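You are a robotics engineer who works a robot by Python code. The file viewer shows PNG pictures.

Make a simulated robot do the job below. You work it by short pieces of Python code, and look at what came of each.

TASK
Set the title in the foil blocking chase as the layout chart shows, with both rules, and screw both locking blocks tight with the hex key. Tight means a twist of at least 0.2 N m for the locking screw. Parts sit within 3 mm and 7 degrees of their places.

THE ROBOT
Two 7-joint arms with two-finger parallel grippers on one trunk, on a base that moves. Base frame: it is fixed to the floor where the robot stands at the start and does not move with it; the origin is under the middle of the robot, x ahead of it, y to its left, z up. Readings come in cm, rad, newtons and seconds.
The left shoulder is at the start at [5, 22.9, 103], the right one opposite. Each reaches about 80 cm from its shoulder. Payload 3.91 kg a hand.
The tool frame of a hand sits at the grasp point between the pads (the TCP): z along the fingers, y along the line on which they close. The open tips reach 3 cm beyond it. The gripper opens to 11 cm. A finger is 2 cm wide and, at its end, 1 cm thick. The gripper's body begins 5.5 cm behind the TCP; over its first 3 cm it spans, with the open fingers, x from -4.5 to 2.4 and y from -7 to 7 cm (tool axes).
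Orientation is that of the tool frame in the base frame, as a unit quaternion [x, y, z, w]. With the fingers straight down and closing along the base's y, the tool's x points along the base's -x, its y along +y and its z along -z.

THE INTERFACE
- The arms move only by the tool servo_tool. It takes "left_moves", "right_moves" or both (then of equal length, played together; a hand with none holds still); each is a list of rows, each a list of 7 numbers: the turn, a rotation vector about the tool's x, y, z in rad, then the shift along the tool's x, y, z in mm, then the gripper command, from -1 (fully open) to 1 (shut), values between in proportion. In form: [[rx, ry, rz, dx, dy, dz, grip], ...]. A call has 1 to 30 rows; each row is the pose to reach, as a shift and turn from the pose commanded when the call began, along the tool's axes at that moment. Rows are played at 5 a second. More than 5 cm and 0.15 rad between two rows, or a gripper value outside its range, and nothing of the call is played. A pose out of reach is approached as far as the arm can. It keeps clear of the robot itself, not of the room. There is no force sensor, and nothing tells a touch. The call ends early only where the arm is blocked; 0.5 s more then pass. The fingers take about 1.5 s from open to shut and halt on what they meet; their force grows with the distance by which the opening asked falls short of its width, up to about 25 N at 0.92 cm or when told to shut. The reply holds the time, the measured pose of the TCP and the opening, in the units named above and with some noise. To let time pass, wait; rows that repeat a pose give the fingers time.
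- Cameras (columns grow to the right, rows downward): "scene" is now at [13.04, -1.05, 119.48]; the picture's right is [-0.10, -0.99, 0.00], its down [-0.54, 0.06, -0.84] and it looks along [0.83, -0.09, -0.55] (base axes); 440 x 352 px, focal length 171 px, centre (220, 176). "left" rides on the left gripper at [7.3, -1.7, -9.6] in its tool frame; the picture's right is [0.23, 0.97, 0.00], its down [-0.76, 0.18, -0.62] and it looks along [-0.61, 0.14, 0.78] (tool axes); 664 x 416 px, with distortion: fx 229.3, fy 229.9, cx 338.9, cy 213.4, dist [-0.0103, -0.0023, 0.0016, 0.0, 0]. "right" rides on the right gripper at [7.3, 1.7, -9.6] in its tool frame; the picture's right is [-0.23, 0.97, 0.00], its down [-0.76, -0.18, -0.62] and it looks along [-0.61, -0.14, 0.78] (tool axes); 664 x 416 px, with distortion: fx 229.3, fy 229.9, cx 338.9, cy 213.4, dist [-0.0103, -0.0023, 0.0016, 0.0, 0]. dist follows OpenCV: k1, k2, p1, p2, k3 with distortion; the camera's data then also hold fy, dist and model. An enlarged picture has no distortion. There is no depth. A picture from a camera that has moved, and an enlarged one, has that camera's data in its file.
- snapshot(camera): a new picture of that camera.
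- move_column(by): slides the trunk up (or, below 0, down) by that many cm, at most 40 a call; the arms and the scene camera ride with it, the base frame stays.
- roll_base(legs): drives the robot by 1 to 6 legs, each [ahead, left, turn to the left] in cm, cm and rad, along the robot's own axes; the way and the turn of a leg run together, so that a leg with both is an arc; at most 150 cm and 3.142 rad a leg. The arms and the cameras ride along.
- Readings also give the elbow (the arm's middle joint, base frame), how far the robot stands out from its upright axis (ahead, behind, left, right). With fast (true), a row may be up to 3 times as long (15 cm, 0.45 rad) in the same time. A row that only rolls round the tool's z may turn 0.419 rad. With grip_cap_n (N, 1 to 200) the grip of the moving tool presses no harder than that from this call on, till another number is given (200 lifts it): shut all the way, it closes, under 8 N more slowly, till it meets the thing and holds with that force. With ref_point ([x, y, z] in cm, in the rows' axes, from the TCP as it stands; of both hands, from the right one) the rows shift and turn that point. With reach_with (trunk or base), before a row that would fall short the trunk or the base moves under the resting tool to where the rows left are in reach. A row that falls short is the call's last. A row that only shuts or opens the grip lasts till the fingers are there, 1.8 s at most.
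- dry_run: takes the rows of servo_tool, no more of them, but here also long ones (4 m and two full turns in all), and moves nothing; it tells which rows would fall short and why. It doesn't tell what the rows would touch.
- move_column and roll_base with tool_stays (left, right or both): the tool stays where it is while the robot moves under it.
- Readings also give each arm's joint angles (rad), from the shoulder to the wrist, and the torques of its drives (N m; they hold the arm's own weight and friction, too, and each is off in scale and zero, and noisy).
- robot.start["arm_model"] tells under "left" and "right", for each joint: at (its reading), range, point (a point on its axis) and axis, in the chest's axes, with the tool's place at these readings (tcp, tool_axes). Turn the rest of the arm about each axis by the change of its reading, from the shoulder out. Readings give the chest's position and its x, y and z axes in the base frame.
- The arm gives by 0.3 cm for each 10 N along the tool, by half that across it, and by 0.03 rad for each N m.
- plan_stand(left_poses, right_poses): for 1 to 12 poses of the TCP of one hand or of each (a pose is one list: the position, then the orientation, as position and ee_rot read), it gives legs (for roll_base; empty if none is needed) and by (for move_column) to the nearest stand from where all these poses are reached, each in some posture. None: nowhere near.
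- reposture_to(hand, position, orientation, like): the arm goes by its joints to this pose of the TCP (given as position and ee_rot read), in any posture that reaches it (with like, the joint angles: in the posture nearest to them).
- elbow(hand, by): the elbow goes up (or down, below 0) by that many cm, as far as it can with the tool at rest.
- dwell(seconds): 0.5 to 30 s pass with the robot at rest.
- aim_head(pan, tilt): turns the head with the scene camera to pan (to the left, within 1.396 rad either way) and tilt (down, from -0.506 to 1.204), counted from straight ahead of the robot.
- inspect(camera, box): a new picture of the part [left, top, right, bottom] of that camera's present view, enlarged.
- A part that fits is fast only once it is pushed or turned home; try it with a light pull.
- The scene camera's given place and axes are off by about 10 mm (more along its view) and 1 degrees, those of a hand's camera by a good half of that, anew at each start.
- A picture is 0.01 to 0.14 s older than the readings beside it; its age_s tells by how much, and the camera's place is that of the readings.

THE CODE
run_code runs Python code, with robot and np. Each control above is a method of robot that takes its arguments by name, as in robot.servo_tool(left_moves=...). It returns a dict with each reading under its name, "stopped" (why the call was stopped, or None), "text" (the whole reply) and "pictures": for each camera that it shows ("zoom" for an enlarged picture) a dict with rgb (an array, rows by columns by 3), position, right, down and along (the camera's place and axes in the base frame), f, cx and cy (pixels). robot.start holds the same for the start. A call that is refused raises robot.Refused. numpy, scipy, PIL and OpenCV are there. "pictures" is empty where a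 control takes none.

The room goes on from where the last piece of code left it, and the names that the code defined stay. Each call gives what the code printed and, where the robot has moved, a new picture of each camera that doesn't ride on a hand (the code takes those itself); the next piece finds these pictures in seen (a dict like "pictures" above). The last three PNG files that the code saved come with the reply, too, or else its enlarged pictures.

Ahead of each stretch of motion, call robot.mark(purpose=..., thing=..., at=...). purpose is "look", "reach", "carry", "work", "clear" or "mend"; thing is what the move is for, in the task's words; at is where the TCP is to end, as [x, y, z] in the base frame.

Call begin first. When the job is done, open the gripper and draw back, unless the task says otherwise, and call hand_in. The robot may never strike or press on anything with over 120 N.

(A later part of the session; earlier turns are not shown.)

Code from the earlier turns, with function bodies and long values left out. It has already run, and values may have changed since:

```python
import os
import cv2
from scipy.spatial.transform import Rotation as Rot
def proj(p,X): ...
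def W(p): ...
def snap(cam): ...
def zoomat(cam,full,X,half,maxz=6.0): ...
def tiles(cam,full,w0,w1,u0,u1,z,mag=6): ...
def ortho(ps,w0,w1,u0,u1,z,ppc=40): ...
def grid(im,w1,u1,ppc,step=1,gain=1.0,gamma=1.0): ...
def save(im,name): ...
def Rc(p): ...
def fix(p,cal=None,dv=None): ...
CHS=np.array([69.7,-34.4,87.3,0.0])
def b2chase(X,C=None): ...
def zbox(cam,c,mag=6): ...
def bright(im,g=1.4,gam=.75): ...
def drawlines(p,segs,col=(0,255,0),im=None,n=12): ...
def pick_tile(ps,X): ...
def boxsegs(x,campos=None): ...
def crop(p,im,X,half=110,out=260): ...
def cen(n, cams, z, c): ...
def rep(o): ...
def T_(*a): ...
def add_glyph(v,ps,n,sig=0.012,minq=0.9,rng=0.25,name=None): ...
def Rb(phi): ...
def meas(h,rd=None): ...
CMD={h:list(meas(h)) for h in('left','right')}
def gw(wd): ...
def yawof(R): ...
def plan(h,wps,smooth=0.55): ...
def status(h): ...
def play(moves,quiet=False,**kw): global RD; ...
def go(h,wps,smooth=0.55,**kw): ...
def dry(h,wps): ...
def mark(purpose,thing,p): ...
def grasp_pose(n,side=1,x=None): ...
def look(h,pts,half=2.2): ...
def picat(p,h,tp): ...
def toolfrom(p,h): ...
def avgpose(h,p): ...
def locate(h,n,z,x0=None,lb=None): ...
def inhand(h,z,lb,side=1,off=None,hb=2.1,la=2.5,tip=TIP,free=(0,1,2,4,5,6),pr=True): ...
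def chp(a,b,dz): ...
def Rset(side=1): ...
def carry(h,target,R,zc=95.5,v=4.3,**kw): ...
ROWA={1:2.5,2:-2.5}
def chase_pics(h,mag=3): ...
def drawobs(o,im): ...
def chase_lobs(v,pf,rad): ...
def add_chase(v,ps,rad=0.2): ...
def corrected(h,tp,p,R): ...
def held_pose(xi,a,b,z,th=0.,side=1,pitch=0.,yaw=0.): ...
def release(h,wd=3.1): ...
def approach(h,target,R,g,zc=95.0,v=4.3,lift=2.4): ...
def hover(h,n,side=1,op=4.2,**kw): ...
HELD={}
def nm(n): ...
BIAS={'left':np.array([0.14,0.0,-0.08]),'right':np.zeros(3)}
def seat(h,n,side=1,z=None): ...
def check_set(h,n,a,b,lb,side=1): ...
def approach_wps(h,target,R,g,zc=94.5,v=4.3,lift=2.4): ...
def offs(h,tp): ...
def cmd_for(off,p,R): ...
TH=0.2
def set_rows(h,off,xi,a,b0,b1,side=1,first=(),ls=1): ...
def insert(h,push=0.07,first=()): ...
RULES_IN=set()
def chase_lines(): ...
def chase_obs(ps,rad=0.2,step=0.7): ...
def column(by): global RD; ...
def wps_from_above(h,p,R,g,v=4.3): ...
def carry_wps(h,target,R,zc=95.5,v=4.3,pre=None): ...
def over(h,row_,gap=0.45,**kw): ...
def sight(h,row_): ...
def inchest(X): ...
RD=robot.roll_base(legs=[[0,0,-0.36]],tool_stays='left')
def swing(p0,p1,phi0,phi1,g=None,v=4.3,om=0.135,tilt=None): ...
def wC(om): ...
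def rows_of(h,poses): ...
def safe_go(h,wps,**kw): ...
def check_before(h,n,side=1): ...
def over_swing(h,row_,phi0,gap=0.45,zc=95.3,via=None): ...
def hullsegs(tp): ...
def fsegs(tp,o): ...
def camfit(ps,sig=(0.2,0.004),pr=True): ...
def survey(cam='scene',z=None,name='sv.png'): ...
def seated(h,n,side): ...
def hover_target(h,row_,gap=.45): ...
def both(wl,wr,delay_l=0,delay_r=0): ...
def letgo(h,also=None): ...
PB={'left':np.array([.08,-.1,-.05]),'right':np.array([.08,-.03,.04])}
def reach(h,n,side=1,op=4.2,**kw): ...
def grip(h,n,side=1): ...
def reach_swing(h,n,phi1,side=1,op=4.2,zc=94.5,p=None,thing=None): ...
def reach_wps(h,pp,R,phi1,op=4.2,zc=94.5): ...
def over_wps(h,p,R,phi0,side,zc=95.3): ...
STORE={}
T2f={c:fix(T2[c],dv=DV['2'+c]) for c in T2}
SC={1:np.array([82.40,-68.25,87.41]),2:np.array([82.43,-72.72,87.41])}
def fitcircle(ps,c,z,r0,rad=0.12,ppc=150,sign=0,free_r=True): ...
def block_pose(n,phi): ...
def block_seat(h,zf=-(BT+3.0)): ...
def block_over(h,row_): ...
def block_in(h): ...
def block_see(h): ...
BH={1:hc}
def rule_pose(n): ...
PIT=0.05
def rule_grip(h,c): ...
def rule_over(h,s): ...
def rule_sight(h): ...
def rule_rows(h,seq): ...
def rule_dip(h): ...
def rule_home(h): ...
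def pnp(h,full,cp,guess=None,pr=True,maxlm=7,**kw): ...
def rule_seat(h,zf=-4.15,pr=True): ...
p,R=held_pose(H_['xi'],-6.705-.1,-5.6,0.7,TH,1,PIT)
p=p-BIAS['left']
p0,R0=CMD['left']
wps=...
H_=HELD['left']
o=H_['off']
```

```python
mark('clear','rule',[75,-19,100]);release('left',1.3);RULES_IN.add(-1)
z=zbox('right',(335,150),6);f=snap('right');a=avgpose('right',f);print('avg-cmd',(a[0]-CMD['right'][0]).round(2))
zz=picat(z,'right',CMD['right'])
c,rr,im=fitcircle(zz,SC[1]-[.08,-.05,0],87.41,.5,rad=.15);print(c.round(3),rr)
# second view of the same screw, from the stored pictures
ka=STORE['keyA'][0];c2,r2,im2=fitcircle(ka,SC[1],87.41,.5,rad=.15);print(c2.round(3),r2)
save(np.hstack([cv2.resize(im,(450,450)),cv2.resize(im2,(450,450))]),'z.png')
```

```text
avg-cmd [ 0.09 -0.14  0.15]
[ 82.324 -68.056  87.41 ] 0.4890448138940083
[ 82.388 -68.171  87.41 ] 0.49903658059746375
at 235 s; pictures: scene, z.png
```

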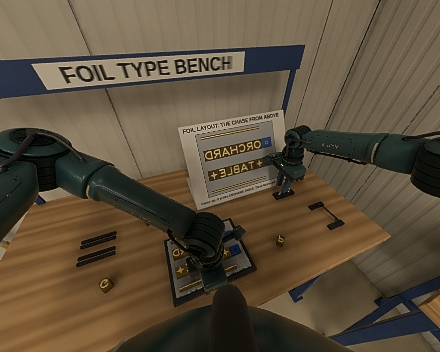

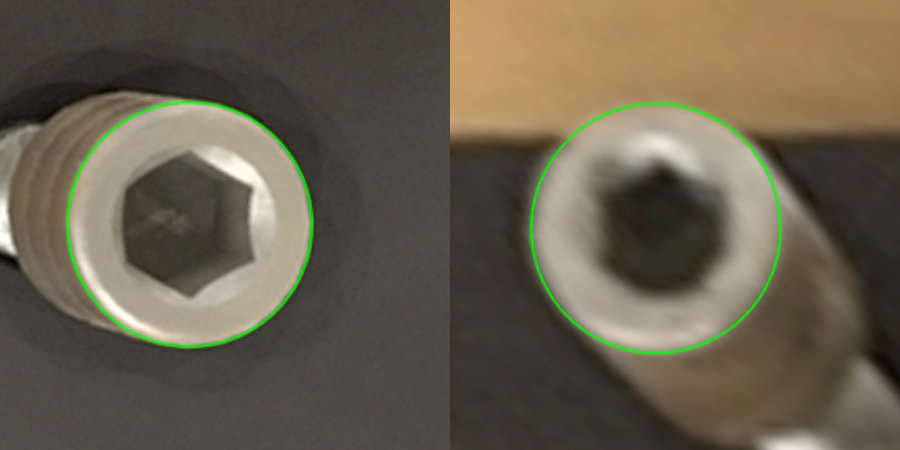

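```python
p0,R0=CMD['left'];pw=np.array([75,-19,100.]);Rw=Rb(np.radians(-30))
wl=[(p0+[0,0,2.4],None,None,2.0),(p0+[1.5,1,5],None,None,3)]+swing(p0+[1.5,1,5],pw,yawof(R0),np.radians(-30),gw(2.4),om=.147)
p=np.array([82.32,-68.11,89.76]);wr=[(p+[0,0,1.0],None,None,1.4),(p,None,None,1.0)]
mark('reach','locking screw',p);both(wl,wr,delay_r=10)
def screw_seat(h='right',ztop=-2.42,name='z.png'):
    z=zbox(h,(338,190),6);zz=picat(z,h,(np.zeros(3),Rb(-np.pi/2)));c,rr,im=fitcircle(zz,(0,0),ztop,.49,rad=.2);print('head at',c.round(3),'r',round(rr,3))
    an=np.linspace(0,6.283,30);P=W(c+rr*np.c_[np.cos(an),np.sin(an),0*an]);im=drawlines(zz,list(zip(P[:-1],P[1:])),im=bright(z['rgb'],1.6).copy(),n=2)
    save(cv2.resize(im[:,150:520],None,fx=2,fy=2,interpolation=cv2.INTER_CUBIC),name);return c,zz
c,zz=screw_seat()
```

```text
rows 19 closest hands 40.4
left t=239.3 meas [ 75.1  -19.2   99.99] yaw -30.1 | meas-cmd [ 0.1  -0.2  -0.01] rot [-0.004 -0.001 -0.001] | open 2.38 | q [ 1.89  0.95 -2.06  2.26 -1.58  1.27 -2.04]
right t=239.3 meas [ 82.29 -68.14  89.76] yaw -89.5 | meas-cmd [-0.03 -0.03  0.  ] rot [0.    0.    0.001] | open 2.48 | q [ 1.47  0.47 -1.89  1.   -1.45  1.22 -1.42]
head at [ 0.038 -0.063 -2.42 ] r 0.494
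at 239 s; pictures: scene, z.png
```

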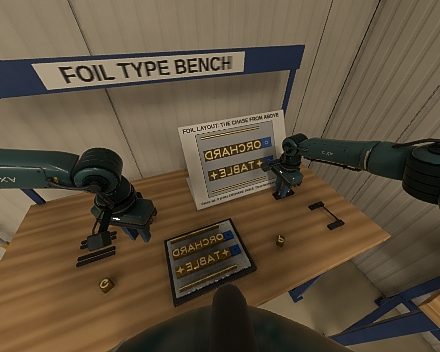

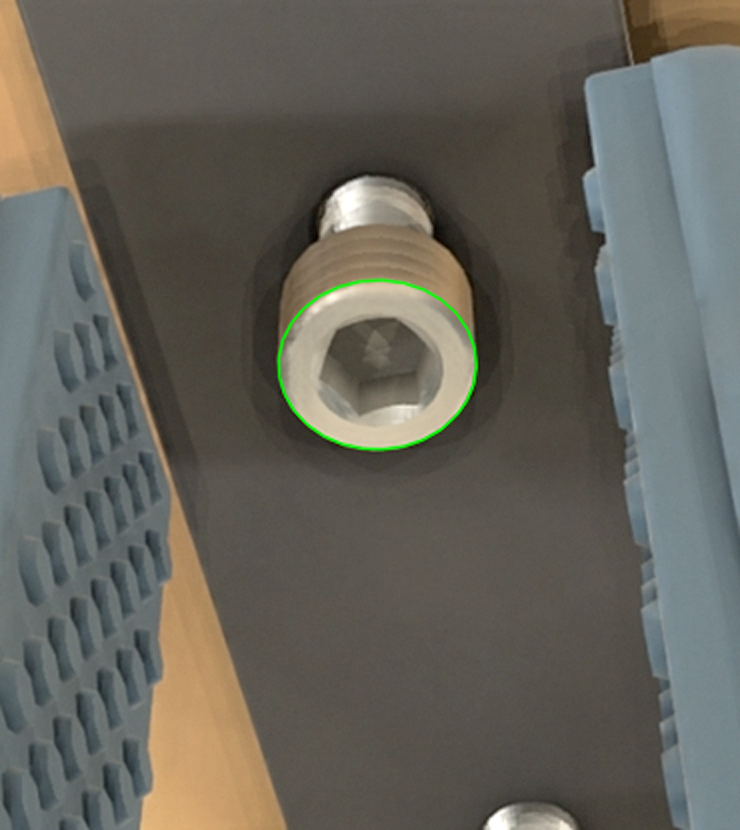

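```python
def screw_fetch(r_):
    h='right';p0,R0=CMD[h];play({h:[(p0,R0,1.),(p0,R0,1.)]},quiet=True);print('opening',RD[h+'_gripper_width']);c,zz=screw_seat()
    p=chp(BH[r_][0],BH[r_][1],6.5)-np.array([c[0],c[1],0])-BIAS[h];mark('carry','locking screw',p-[0,0,2.2]);e=p[:2]-p0[:2];e/=np.linalg.norm(e)
    safe_go(h,[(p0+[0,0,1.8],None,None,1.2),(p0+[0,0,4.2],None,None,2.2),([*(p0[:2]+2*e),96],None,None,3),([*(p[:2]-1.2*e),96],Rset(-1),None,4),(p,Rset(-1),None,2)])
    print('opening',RD[h+'_gripper_width'])
BIAS['right']=np.array([.03,-.09,0]);screw_fetch(1)
c,zz=screw_seat();full,cp=chase_pics('right');tpR,o,im=pnp('right',full,cp)
fl=snap('left');cl=tiles('left',fix(fl),CHS[0]-8,CHS[0]+8,CHS[1]-11,CHS[1]+11,CHS[2]+1,3);tpL,o,im=pnp('left',fl,cl)
zl_=picat(zoomat('left',picat(fl,'left',tpL),W(chp(2.5,-7.8,2.2)),1.0),'left',tpL);save(cv2.resize(bright(zl_['rgb'],1.8),None,fx=1.5,fy=1.5,interpolation=cv2.INTER_CUBIC),'l.png')
```

```text
opening 0.88
head at [-0.006 -0.065 -2.42 ] r 0.491
right t=243.4 meas [ 72.78 -41.85  93.5 ] yaw -89.5 | meas-cmd [ 0.11 -0.08 -0.04] rot [-0.003  0.     0.001] | open 0.88 | q [ 1.59  0.28 -1.92  1.74 -1.61  1.24 -0.48]
opening 0.88
head at [-0.108 -0.074 -2.42 ] r 0.448
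hand in chase [ 2.57  -7.696  6.384] sd [0.011 0.011 0.01 ] vis-cmd [ 0.053 -0.063 -0.116] [-0.0048  0.0011  0.0012] lines 3 glyphs 6 
hand in chase [ 5.196 14.966 12.819] sd [0.019 0.011 0.024] vis-cmd [ 0.156 -0.149 -0.144] [-0.0021  0.0014  0.0008] lines 5 glyphs 7
at 243 s; pictures: scene, z.png, l.png
```

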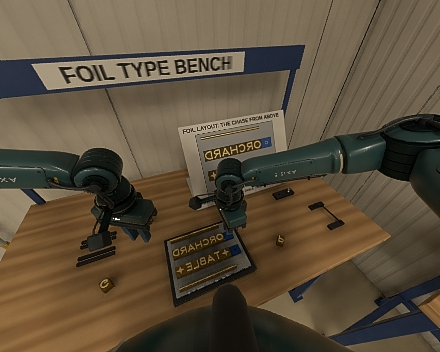

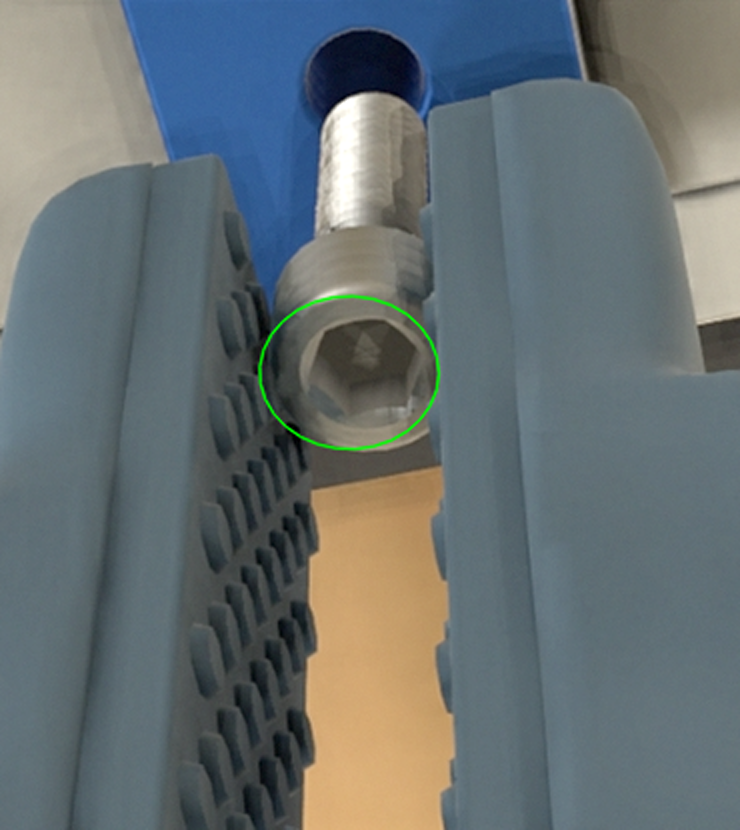

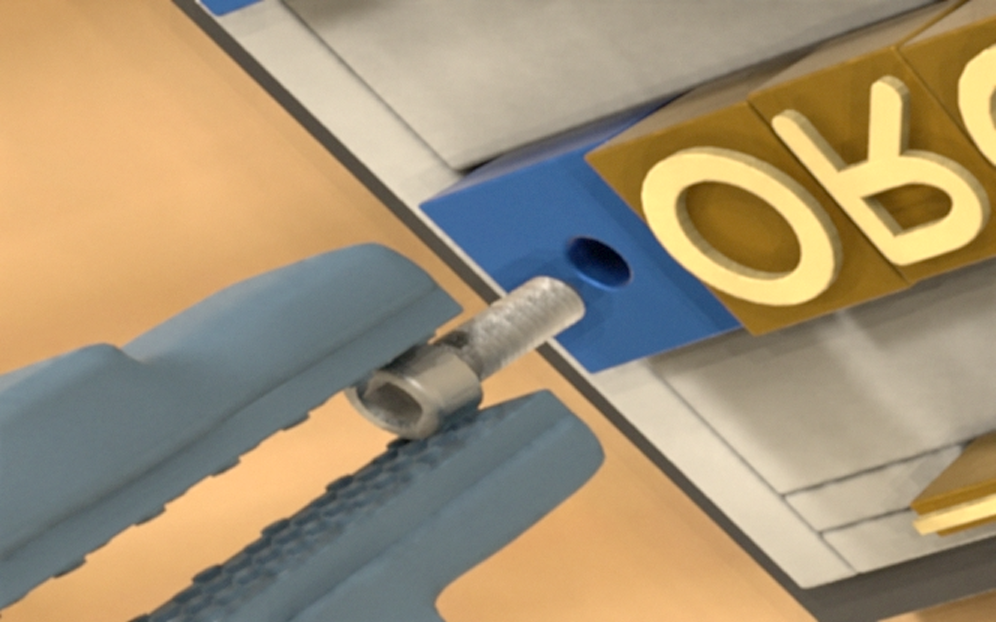

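```python
def circ(c,r,ax=(0,0,1),n=28):
    ax=np.array(ax,float);ax/=np.linalg.norm(ax);e1=np.cross(ax,[0,1,0] if abs(ax[1])<.9 else [1,0,0]);e1/=np.linalg.norm(e1);e2=np.cross(ax,e1);an=np.linspace(0,2*np.pi,n+1)
    P=W(np.array(c)+r*(np.cos(an)[:,None]*e1+np.sin(an)[:,None]*e2));return list(zip(P[:-1],P[1:]))
def overlay(p,segsets,X,half=130,out=620,g=1.6):
    c=proj(p,W(X))[0];s=out/2/half;M=np.array([[s,0,out/2-c[0]*s+.5*s-.5],[0,s,out/2-c[1]*s+.5*s-.5]]);im=cv2.warpAffine(bright(p['rgb'],g),M,(out,out),flags=cv2.INTER_CUBIC)
    q=dict(p);q['f']=p['f']*s;q['cx']=(p['cx']-c[0])*s+out/2;q['cy']=(p['cy']-c[1])*s+out/2;q.pop('_f',None)
    for segs,col in segsets: im=drawlines(q,segs,col,im,2)
    q['rgb']=im;return q
def screwsegs(top,ax,Ls=2.0): return circ(top,.5,ax)+circ(top-ax*.6,.5,ax)+circ(top-ax*(.6+Ls),.3,ax)
zr_=picat(zbox('right',(338,180),6),'right',tpR)
M=tpR[1]@Rb(-np.pi/2).T;top=tpR[0]+M@np.array([-0.0,-.065,-2.42]);ax=M[:,2];hole=chp(BH[1][0],BH[1][1],.7)
qs=[overlay(p,[(screwsegs(top,ax),(0,255,0)),(circ(hole,.345),(255,0,0))],top-ax*2.0,half) for p,half in[(zr_,130),(zl_,110)]]
save(np.hstack([q['rgb'] for q in qs]),'z.png');print(b2chase(top),b2chase(top-ax*2.6))
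```

```text
[[ 2.56749851 -7.77290811  3.96437591]] [[ 2.56462372 -7.78523828  1.36440673]]
at 243 s; pictures: z.png
```

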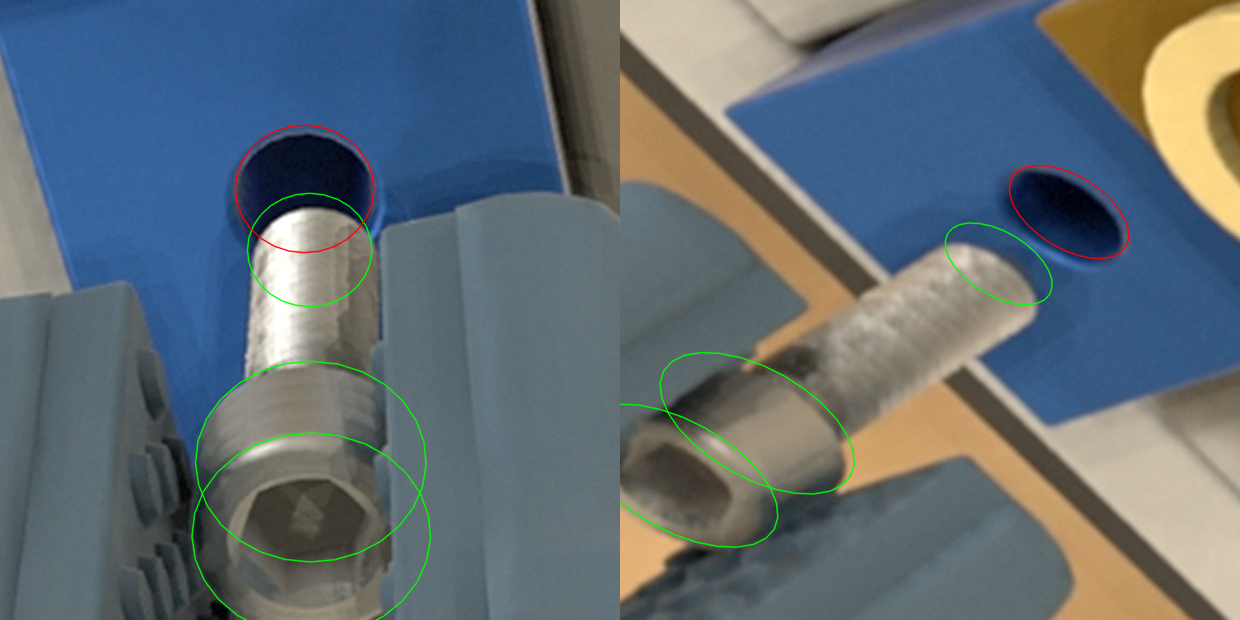

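```python
LS=1.82
SH=dict(top=np.array([0,-.065,-2.42]))
def screw_cmd(off,a,b,ztip):
    R=Rset(-1);M=R@Rb(-np.pi/2).T;p=chp(a,b,ztip+LS+.6)-M@SH['top'];return (*cmd_for(off,p,R),1.)
def screw_look(r_,guess=None):
    full,cp=chase_pics('right');tpR,o,im=pnp('right',full,cp);zr_=picat(zbox('right',(338,180),6),'right',tpR)
    fl=snap('left');zl_=picat(zoomat('left',picat(fl,'left',tpL),W(chp(ROWA[r_],-7.8,1.6)),1.0),'left',tpL)
    M=tpR[1]@Rb(-np.pi/2).T;top=tpR[0]+M@SH['top'];ax=M[:,2];hole=chp(BH[r_][0],BH[r_][1],.7)
    qs=[overlay(p,[(screwsegs(top,ax,LS),(0,255,0)),(circ(hole,.345),(255,0,0))],(top-ax*.3+hole)/2,half) for p,half in[(zr_,130),(zl_,110)]]
    save(np.hstack([q['rgb'] for q in qs]),'z.png');tip=b2chase(top-ax*(.6+LS))[0];print('tip',tip.round(3),'hole',BH[r_][:2].round(3),'torques',RD['right_joint torques']);return tpR,tip
BH[1]=np.array([2.535,-7.81,.7])
off=offs('right',tpR)
play({'right':[screw_cmd(off,*BH[1][:2],1.15),screw_cmd(off,*BH[1][:2],.88)]})
tpR,tip=screw_look(1)
```

```text
right t=244.1 meas [ 72.67 -41.87  93.03] yaw -89.4 | meas-cmd [ 0.03 -0.05  0.16] rot [ 0.002 -0.001  0.003] | open 0.88 | q [ 1.58  0.28 -1.92  1.74 -1.62  1.22 -0.48]
hand in chase [ 2.491 -7.656  5.824] sd [0.01  0.011 0.01 ] vis-cmd [ 0.008  0.025 -0.012] [ 0.0001 -0.002   0.003 ] lines 3 glyphs 5 
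tip [ 2.506 -7.698  0.984] hole [ 2.535 -7.81 ] torques [17.86, -0.42, 4.75, 0.57, 0.05, -0.01, 0.1]
at 244 s; pictures: scene, z.png
```

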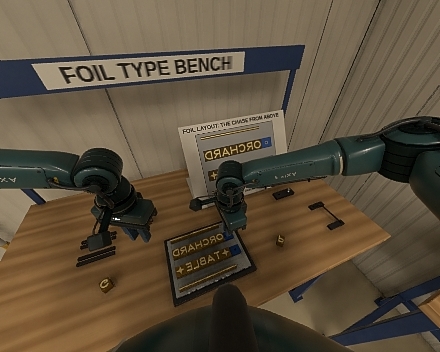

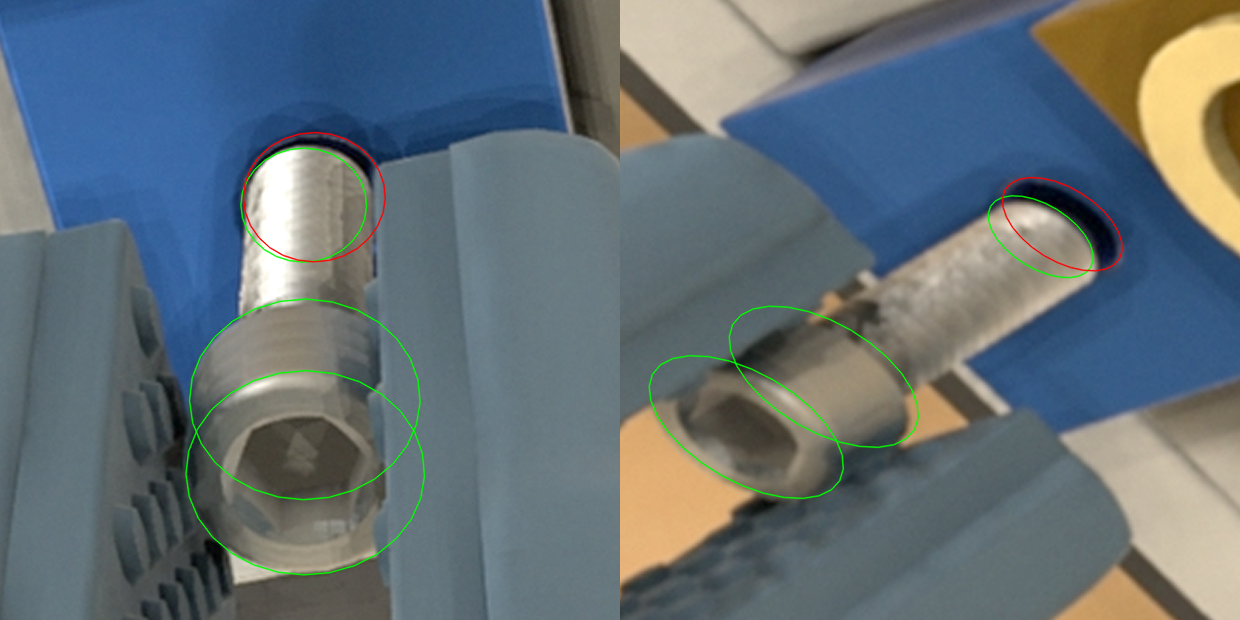

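```python
BH[1]=np.array([2.52,-7.81,.7]);SH['top']=np.array([.012,-.065,-2.42])
off=offs('right',tpR);off=(off[0]+[0,-.015,-.02],off[1])
play({'right':[screw_cmd(off,*BH[1][:2],.92),screw_cmd(off,*BH[1][:2],.78),screw_cmd(off,*BH[1][:2],.55)]})
tpR,tip=screw_look(1)
```

```text
right t=245.0 meas [ 72.69 -41.95  92.5 ] yaw -89.4 | meas-cmd [ 0.03 -0.06  0.04] rot [-0.001 -0.003  0.005] | open 0.88 | q [ 1.57  0.28 -1.93  1.73 -1.63  1.22 -0.48]
hand in chase [ 2.543 -7.885  5.333] sd [0.01  0.011 0.009] vis-cmd [ 0.044 -0.13  -0.089] [-0.0042 -0.0018  0.0044] lines 3 glyphs 5 
tip [ 2.554 -7.971  0.493] hole [ 2.52 -7.81] torques [18.44, -0.09, 4.62, 0.68, 0.03, -0.05, 0.01]
at 245 s; pictures: scene, z.png
```

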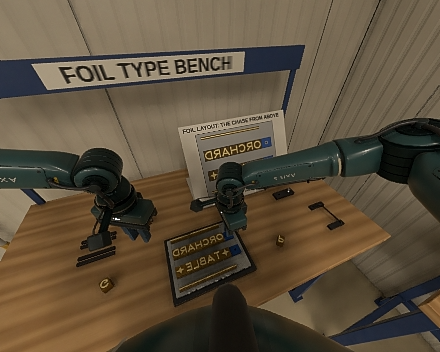

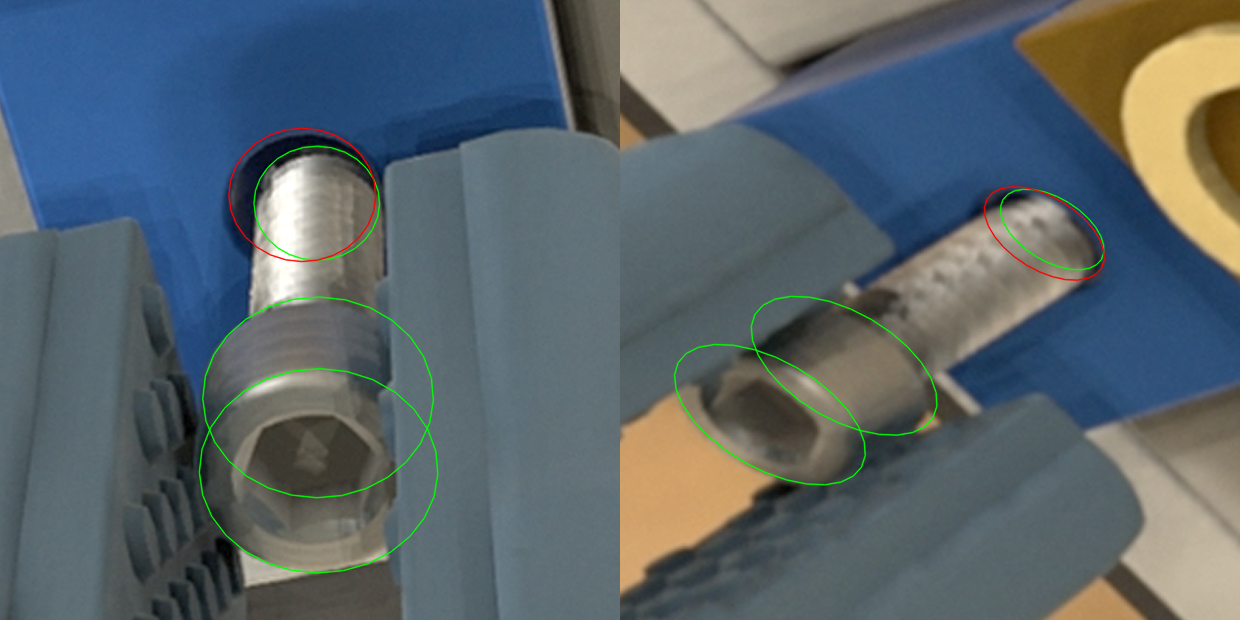

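```python
off=(np.array([.035,-.07,-.06]),Rot.from_rotvec([-.003,-.001,.003]).as_matrix())
play({'right':[screw_cmd(off,2.51,-7.83,z) for z in(.35,.05,-.25,-.5,-.65)]})
tpR,tip=screw_look(1)
```

```text
right t=246.2 meas [ 72.58 -41.99  91.23] yaw -89.4 | meas-cmd [-0.04 -0.15 -0.06] rot [-0.004 -0.002  0.005] | open 0.88 | q [ 1.55  0.27 -1.94  1.72 -1.65  1.21 -0.48]
hand in chase [ 2.514 -7.758  4.213] sd [0.009 0.009 0.009] vis-cmd [ 0.051 -0.063 -0.037] [-0.0074  0.0003  0.0046] lines 3 glyphs 5 
tip [ 2.519 -7.844 -0.627] hole [ 2.52 -7.81] torques [18.19, -0.46, 4.62, 1.26, 0.03, -0.03, 0.11]
at 246 s; pictures: scene, z.png
```

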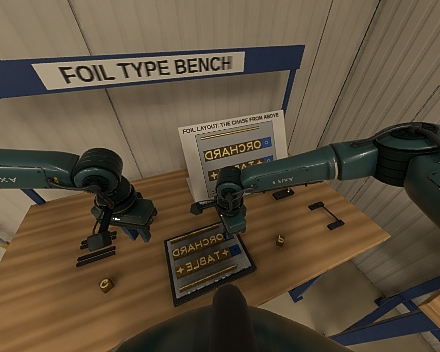

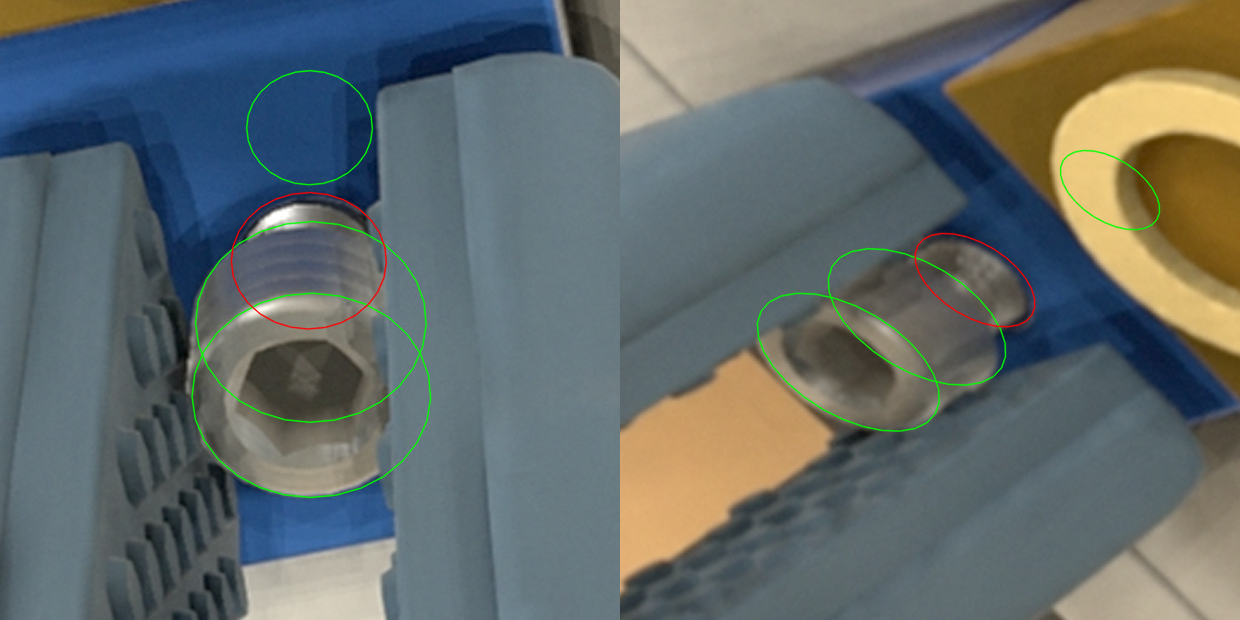

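```python
play({'right':[screw_cmd(off,2.505,-7.835,z) for z in(-.8,-.97)]})
tpR,tip=screw_look(1)
```

```text
right t=246.8 meas [ 72.64 -41.92  91.25] yaw -89.4 | meas-cmd [ 0.03 -0.09  0.28] rot [-0.007 -0.002  0.005] | open 0.88 | q [ 1.55  0.27 -1.94  1.71 -1.65  1.21 -0.48]
hand in chase [ 2.51  -7.786  4.109] sd [0.008 0.009 0.009] vis-cmd [ 0.052 -0.086  0.179] [-0.0083  0.      0.004 ] lines 3 glyphs 5 
tip [ 2.517 -7.877 -0.731] hole [ 2.52 -7.81] torques [15.68, -2.04, 4.55, 0.55, 0.05, -0.53, 0.07]
at 247 s; pictures: scene, z.png
```

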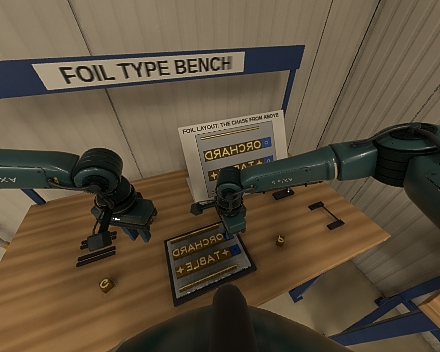

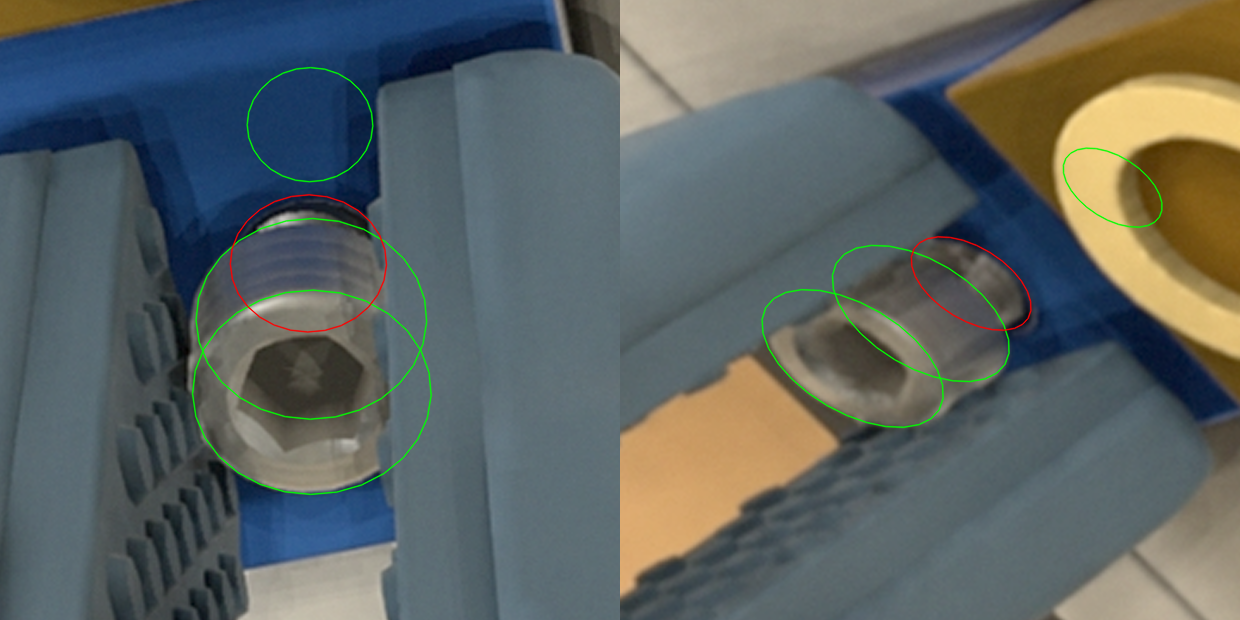

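```python
mark('clear','locking screw',CMD['right'][0]+[0,0,3])
p,R,_=screw_cmd(off,2.505,-7.82,-.8);play({'right':[(p,R,1.),(p,R,gw(1.7))]},quiet=True)
tpR,tip=screw_look(1);os.rename('z.png','set.png')
p0=CMD['right'][0];p=np.array([82.35,-68.11-4.47-.05,89.77]);mark('reach','locking screw',p)
safe_go('right',[(p0+[0,0,2.2],None,None,1.8),(p0+[.7,-2,4],None,None,3),([p[0]-.4,p[1]+1.2,94.5],None,gw(2.4),4.2),(p+[0,0,2.4],None,None,2.3),(p+[0,0,.9],None,None,1.5),(p,None,None,1.0)])
c,zz=screw_seat()
```

```text
hand in chase [ 2.408 -7.747  4.099] sd [0.008 0.009 0.009] vis-cmd [-0.05  -0.063 -0.001] [-0.0013 -0.0031  0.0038] lines 3 glyphs 5 
tip [ 2.431 -7.804 -0.741] hole [ 2.52 -7.81] torques [18.51, 0.72, 5.18, 0.98, 0.06, -0.03, 0.07]
right t=250.6 meas [ 82.34 -72.79  89.79] yaw -89.4 | meas-cmd [-0.01 -0.16  0.02] rot [0.001 0.003 0.005] | open 2.38 | q [ 1.44  0.48 -1.86  0.85 -1.42  1.24 -1.58]
head at [ 0.05  -0.086 -2.42 ] r 0.496
at 251 s; pictures: scene, set.png, z.png
```

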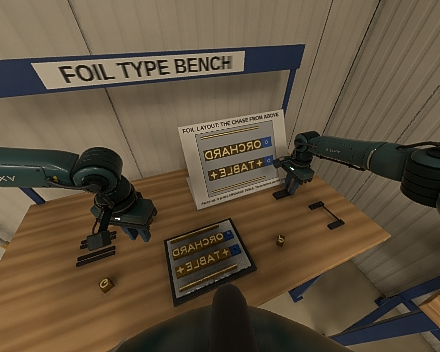

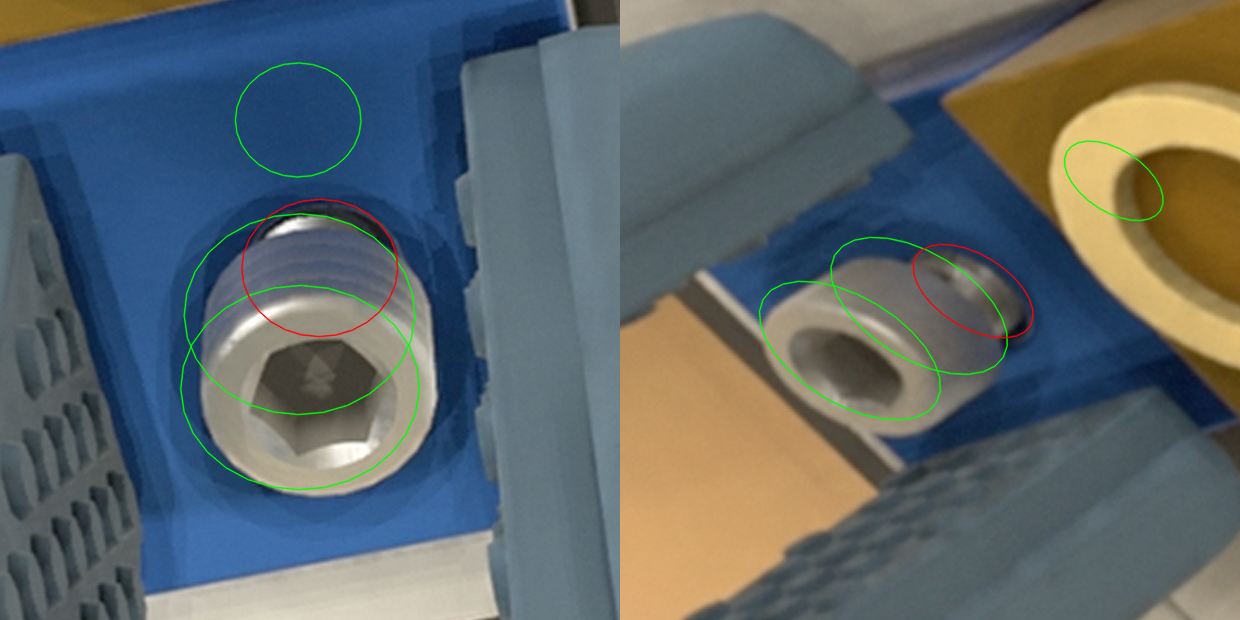

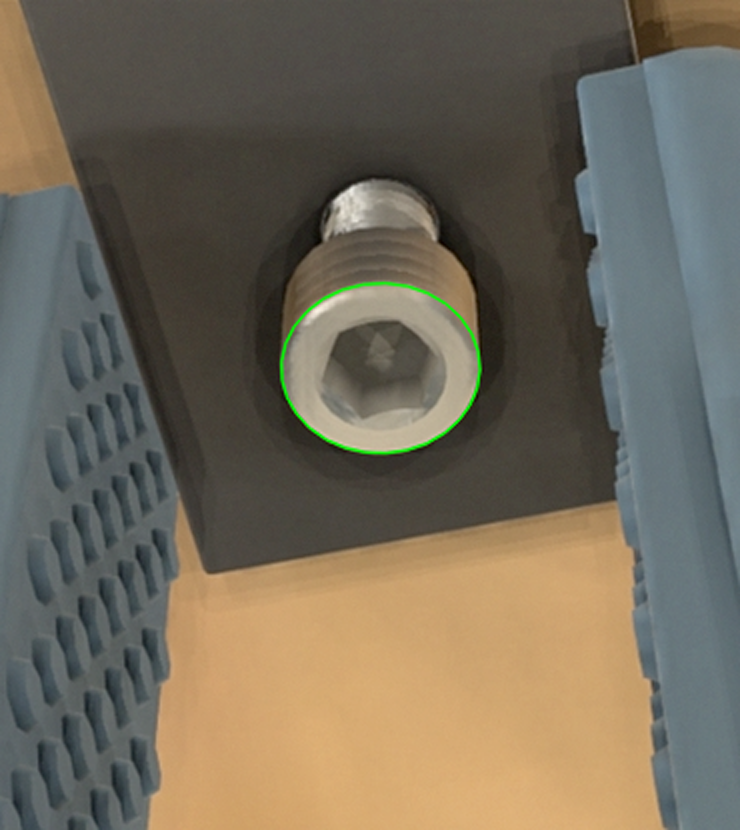

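```python
h='right';p0,R0=CMD[h];play({h:[(p0,R0,1.),(p0,R0,1.)]},quiet=True);print('opening',RD[h+'_gripper_width']);c,zz=screw_seat()
SH['top']=np.array([.01,-.088,-2.42]);BH[2]=np.array([-2.475,-7.85,.7]);off=(np.array([.03,-.06,-.05]),Rot.from_rotvec([-.003,-.001,.003]).as_matrix())
p,R,_=screw_cmd(off,*BH[2][:2],1.05);mark('carry','locking screw',p-[0,0,1.8]);e=p[:2]-p0[:2];e/=np.linalg.norm(e)
safe_go(h,[(p0+[0,0,1.8],None,None,1.2),(p0+[0,0,4.2],None,None,2.2),([*(p0[:2]+2*e),96],None,None,3),([*(p[:2]-1.0*e),96],R,None,4),(p+[0,0,1.2],R,None,2),(p,R,None,1.1)])
print('opening',RD[h+'_gripper_width']);tpR,tip=screw_look(2)
```

```text
opening 0.9
head at [-0.027  0.017 -2.42 ] r 0.398
right t=255.1 meas [ 67.66 -41.85  93.06] yaw -89.4 | meas-cmd [0.02 0.04 0.08] rot [0.    0.004 0.005] | open 0.86 | q [ 1.59  0.35 -1.94  1.94 -1.68  1.22 -0.34]
opening 0.86
hand in chase [-2.499 -7.685  5.941] sd [0.013 0.011 0.01 ] vis-cmd [0.015 0.017 0.001] [0.0021 0.0062 0.004 ] lines 4 glyphs 4 
tip [-2.524 -7.748  1.1  ] hole [-2.475 -7.85 ] torques [16.82, 0.74, 4.62, 1.39, 0.0, -0.07, 0.09]
at 255 s; pictures: scene, z.png
```

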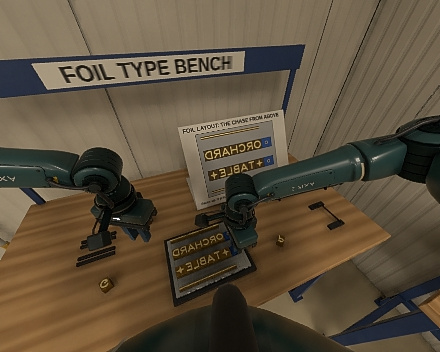

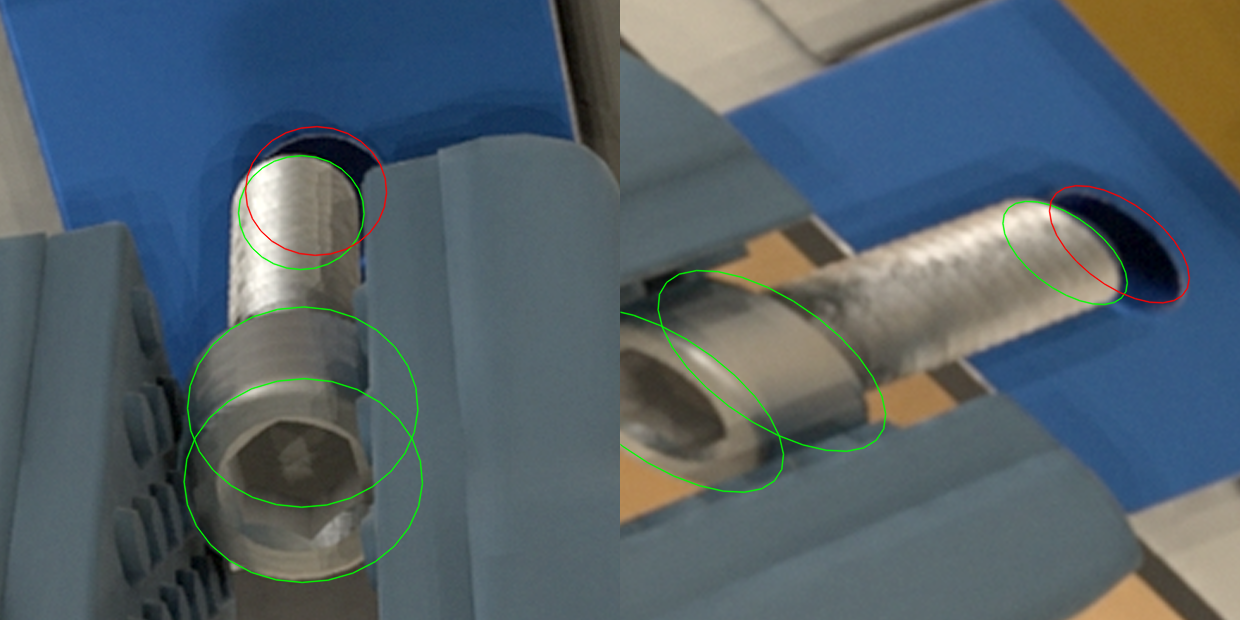

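```python
SH['top']=np.array([-.015,-.088,-2.42]);BH[2]=np.array([-2.483,-7.875,.7])
off=offs('right',tpR);off=(off[0]+[0,-.055,-.03],off[1])
play({'right':[screw_cmd(off,*BH[2][:2],.95),screw_cmd(off,*BH[2][:2],.78),screw_cmd(off,*BH[2][:2],.52)]})
tpR,tip=screw_look(2)
```

```text
right t=256.1 meas [ 67.74 -42.    92.45] yaw -89.5 | meas-cmd [ 0.07 -0.07  0.02] rot [0.002 0.003 0.005] | open 0.86 | q [ 1.58  0.35 -1.95  1.94 -1.7   1.21 -0.33]
hand in chase [-2.434 -7.808  5.337] sd [0.011 0.01  0.01 ] vis-cmd [ 0.05  -0.059 -0.052] [0.0028 0.0047 0.0051] lines 4 glyphs 4 
tip [-2.441 -7.893  0.497] hole [-2.483 -7.875] torques [16.42, -0.37, 4.35, 1.1, 0.0, -0.03, 0.06]
at 256 s; pictures: scene, z.png
```

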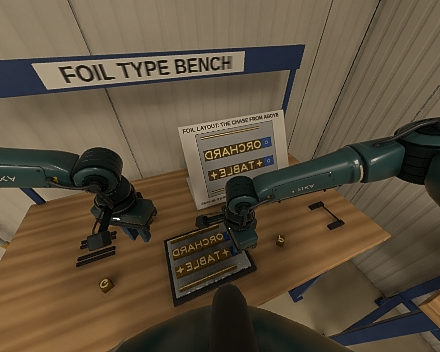

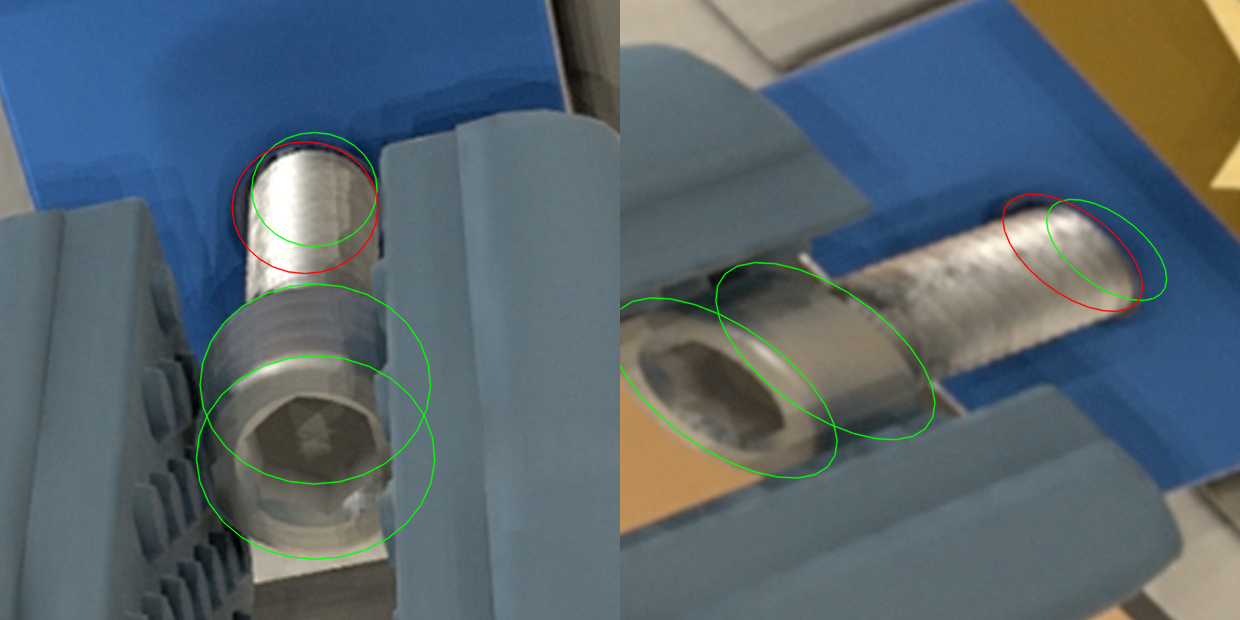

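```python
off=(np.array([.05,-.05,-.05]),offs('right',tpR)[1])
play({'right':[screw_cmd(off,-2.495,-7.84,z) for z in(.3,0,-.3,-.55,-.72,-.87)]})
tpR,tip=screw_look(2)
```

```text
right t=257.8 meas [ 67.63 -41.98  91.16] yaw -89.8 | meas-cmd [ 0.  -0.1  0.1] rot [0.001 0.001 0.   ] | open 0.86 | q [ 1.57  0.33 -1.98  1.92 -1.72  1.18 -0.32]
hand in chase [-2.489 -7.781  4.087] sd [0.01  0.008 0.009] vis-cmd [ 0.041 -0.079  0.067] [ 0.0012  0.0032 -0.0019] lines 4 glyphs 4 
tip [-2.498 -7.877 -0.753] hole [-2.483 -7.875] torques [16.63, -0.93, 5.04, 1.31, 0.04, -0.72, 0.09]
at 258 s; pictures: scene, z.png
```

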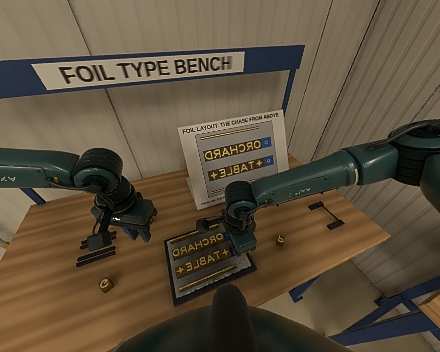

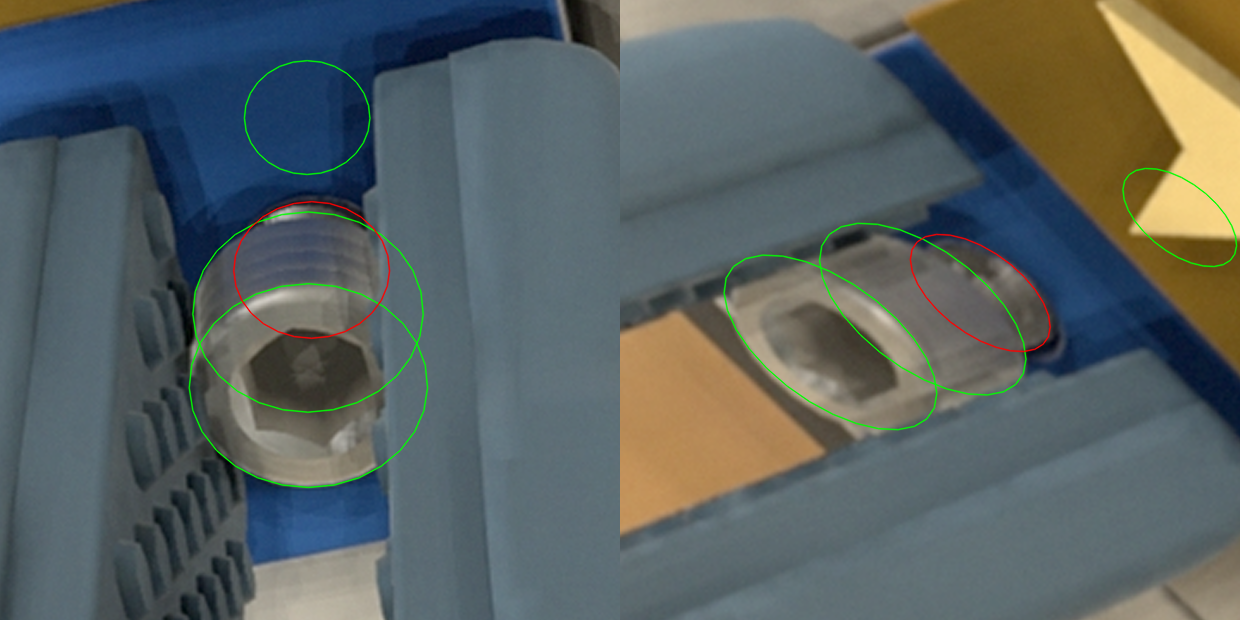

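```python
mark('clear','locking screw',CMD['right'][0]+[0,0,3])
p,R,_=screw_cmd(off,-2.495,-7.83,-.8);play({'right':[(p,R,gw(1.7))]},quiet=True)
zk=86.35
ims=[grid(ortho(ps,61.5,74,-81.5,-73.5,zk,56),74,-73.5,56,1,2.2,.7) for ps in [T2f['right'],STORE['keyA'][1]]]
f=snap('scene');ts=fix(tiles('scene',fix(f),61,74,-82,-73,86));ims.append(grid(ortho(ts,61.5,74,-81.5,-73.5,zk,56),74,-73.5,56,1,2.2,.7))
save(np.hstack(ims),'k.png')
```

```text
at 259 s; pictures: scene, k.png
```

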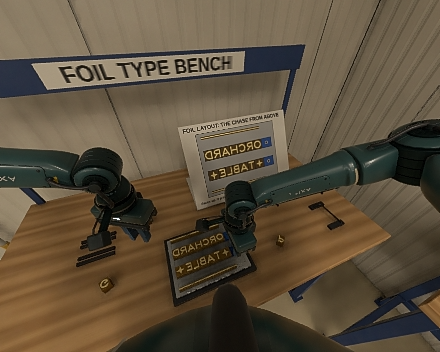

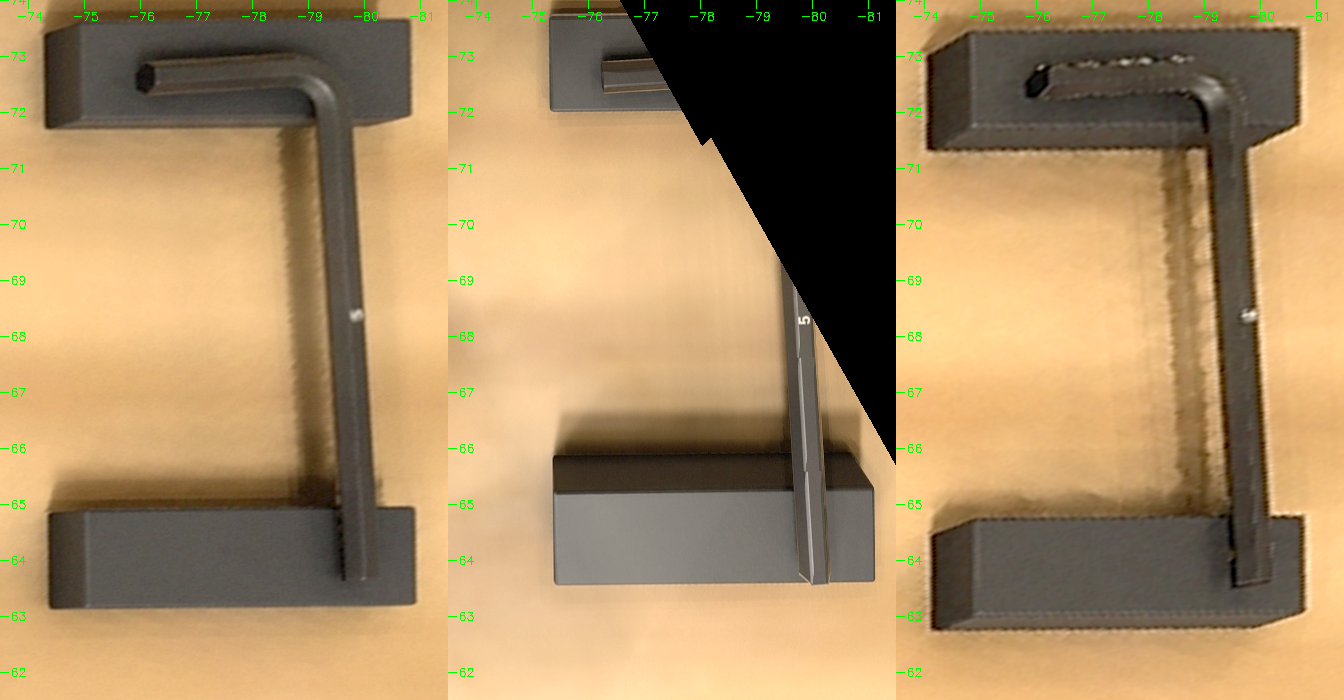

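```python
KY=0.054;KC=np.array([72.8,-79.62,86.12]);kd=np.array([np.cos(KY),np.sin(KY),0])   # corner of the key; long arm runs along -kd
KG=5.8;pk=KC-kd*KG+[0,0,2.4];Rk=Rb(KY-np.pi);PB['right']=np.array([.04,-.06,.03])
p0=CMD['right'][0];mark('reach','hex key',pk)
wps=[(p0+[0,0,2.2],None,None,1.8),(p0+[0,-2,3.5],None,None,3)]+swing(p0+[0,-2,3.5],pk+[0,1,5],yawof(CMD['right'][1]),KY-np.pi,gw(2.2),om=.147)+[(pk-PB['right']+[0,0,2.0],Rk,None,2)]
safe_go('right',wps)
kz=picat([zbox('right',c,3.5) for c in[(330,40),(330,130),(335,210),(220,60)]],'right',CMD['right'])
save(grid(ortho(kz,62.5,74.5,-82,-75,86.37,80),74.5,-75,80,1,2.2,.7),'k.png');print(avgpose('right',snap('right'))[0]-CMD['right'][0])
def Rhor(beta):
    z=np.array([np.cos(beta),np.sin(beta),0]);y=np.array([0,0,1.]);return np.stack([np.cross(y,z),y,z],1)
for beta,pos in [(55,(70,-54,101)),(70,(72,-56,100)),(40,(74,-56,101))]:
    R=Rhor(np.radians(beta));Rm=Rb(np.radians(-120))@Rot.from_euler('x',0).as_matrix()
    w=[(pk+[0,0,6],None,None,3),(pk+[2,6,12],Rb(np.radians(beta-90-45)),None,4),(np.array(pos,float),R,None,4)]
    print(beta,pos,len(plan('right',w)),dry('right',w))
```

```text
right t=262.1 meas [ 66.96 -79.89  90.48] yaw -176.9 | meas-cmd [-0.01 -0.02 -0.01] rot [ 0.002 -0.002  0.   ] | open 2.15 | q [ 1.59  1.02 -2.02  1.45 -1.5   1.14 -0.01]
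[-0.07109782 -0.13023469  0.00055446]
55 (70, -54, 101) 29 every row is in reach
70 (72, -56, 100) 31 every row is in reach
40 (74, -56, 101) 27 every row is in reach
at 262 s; pictures: scene, k.png
```

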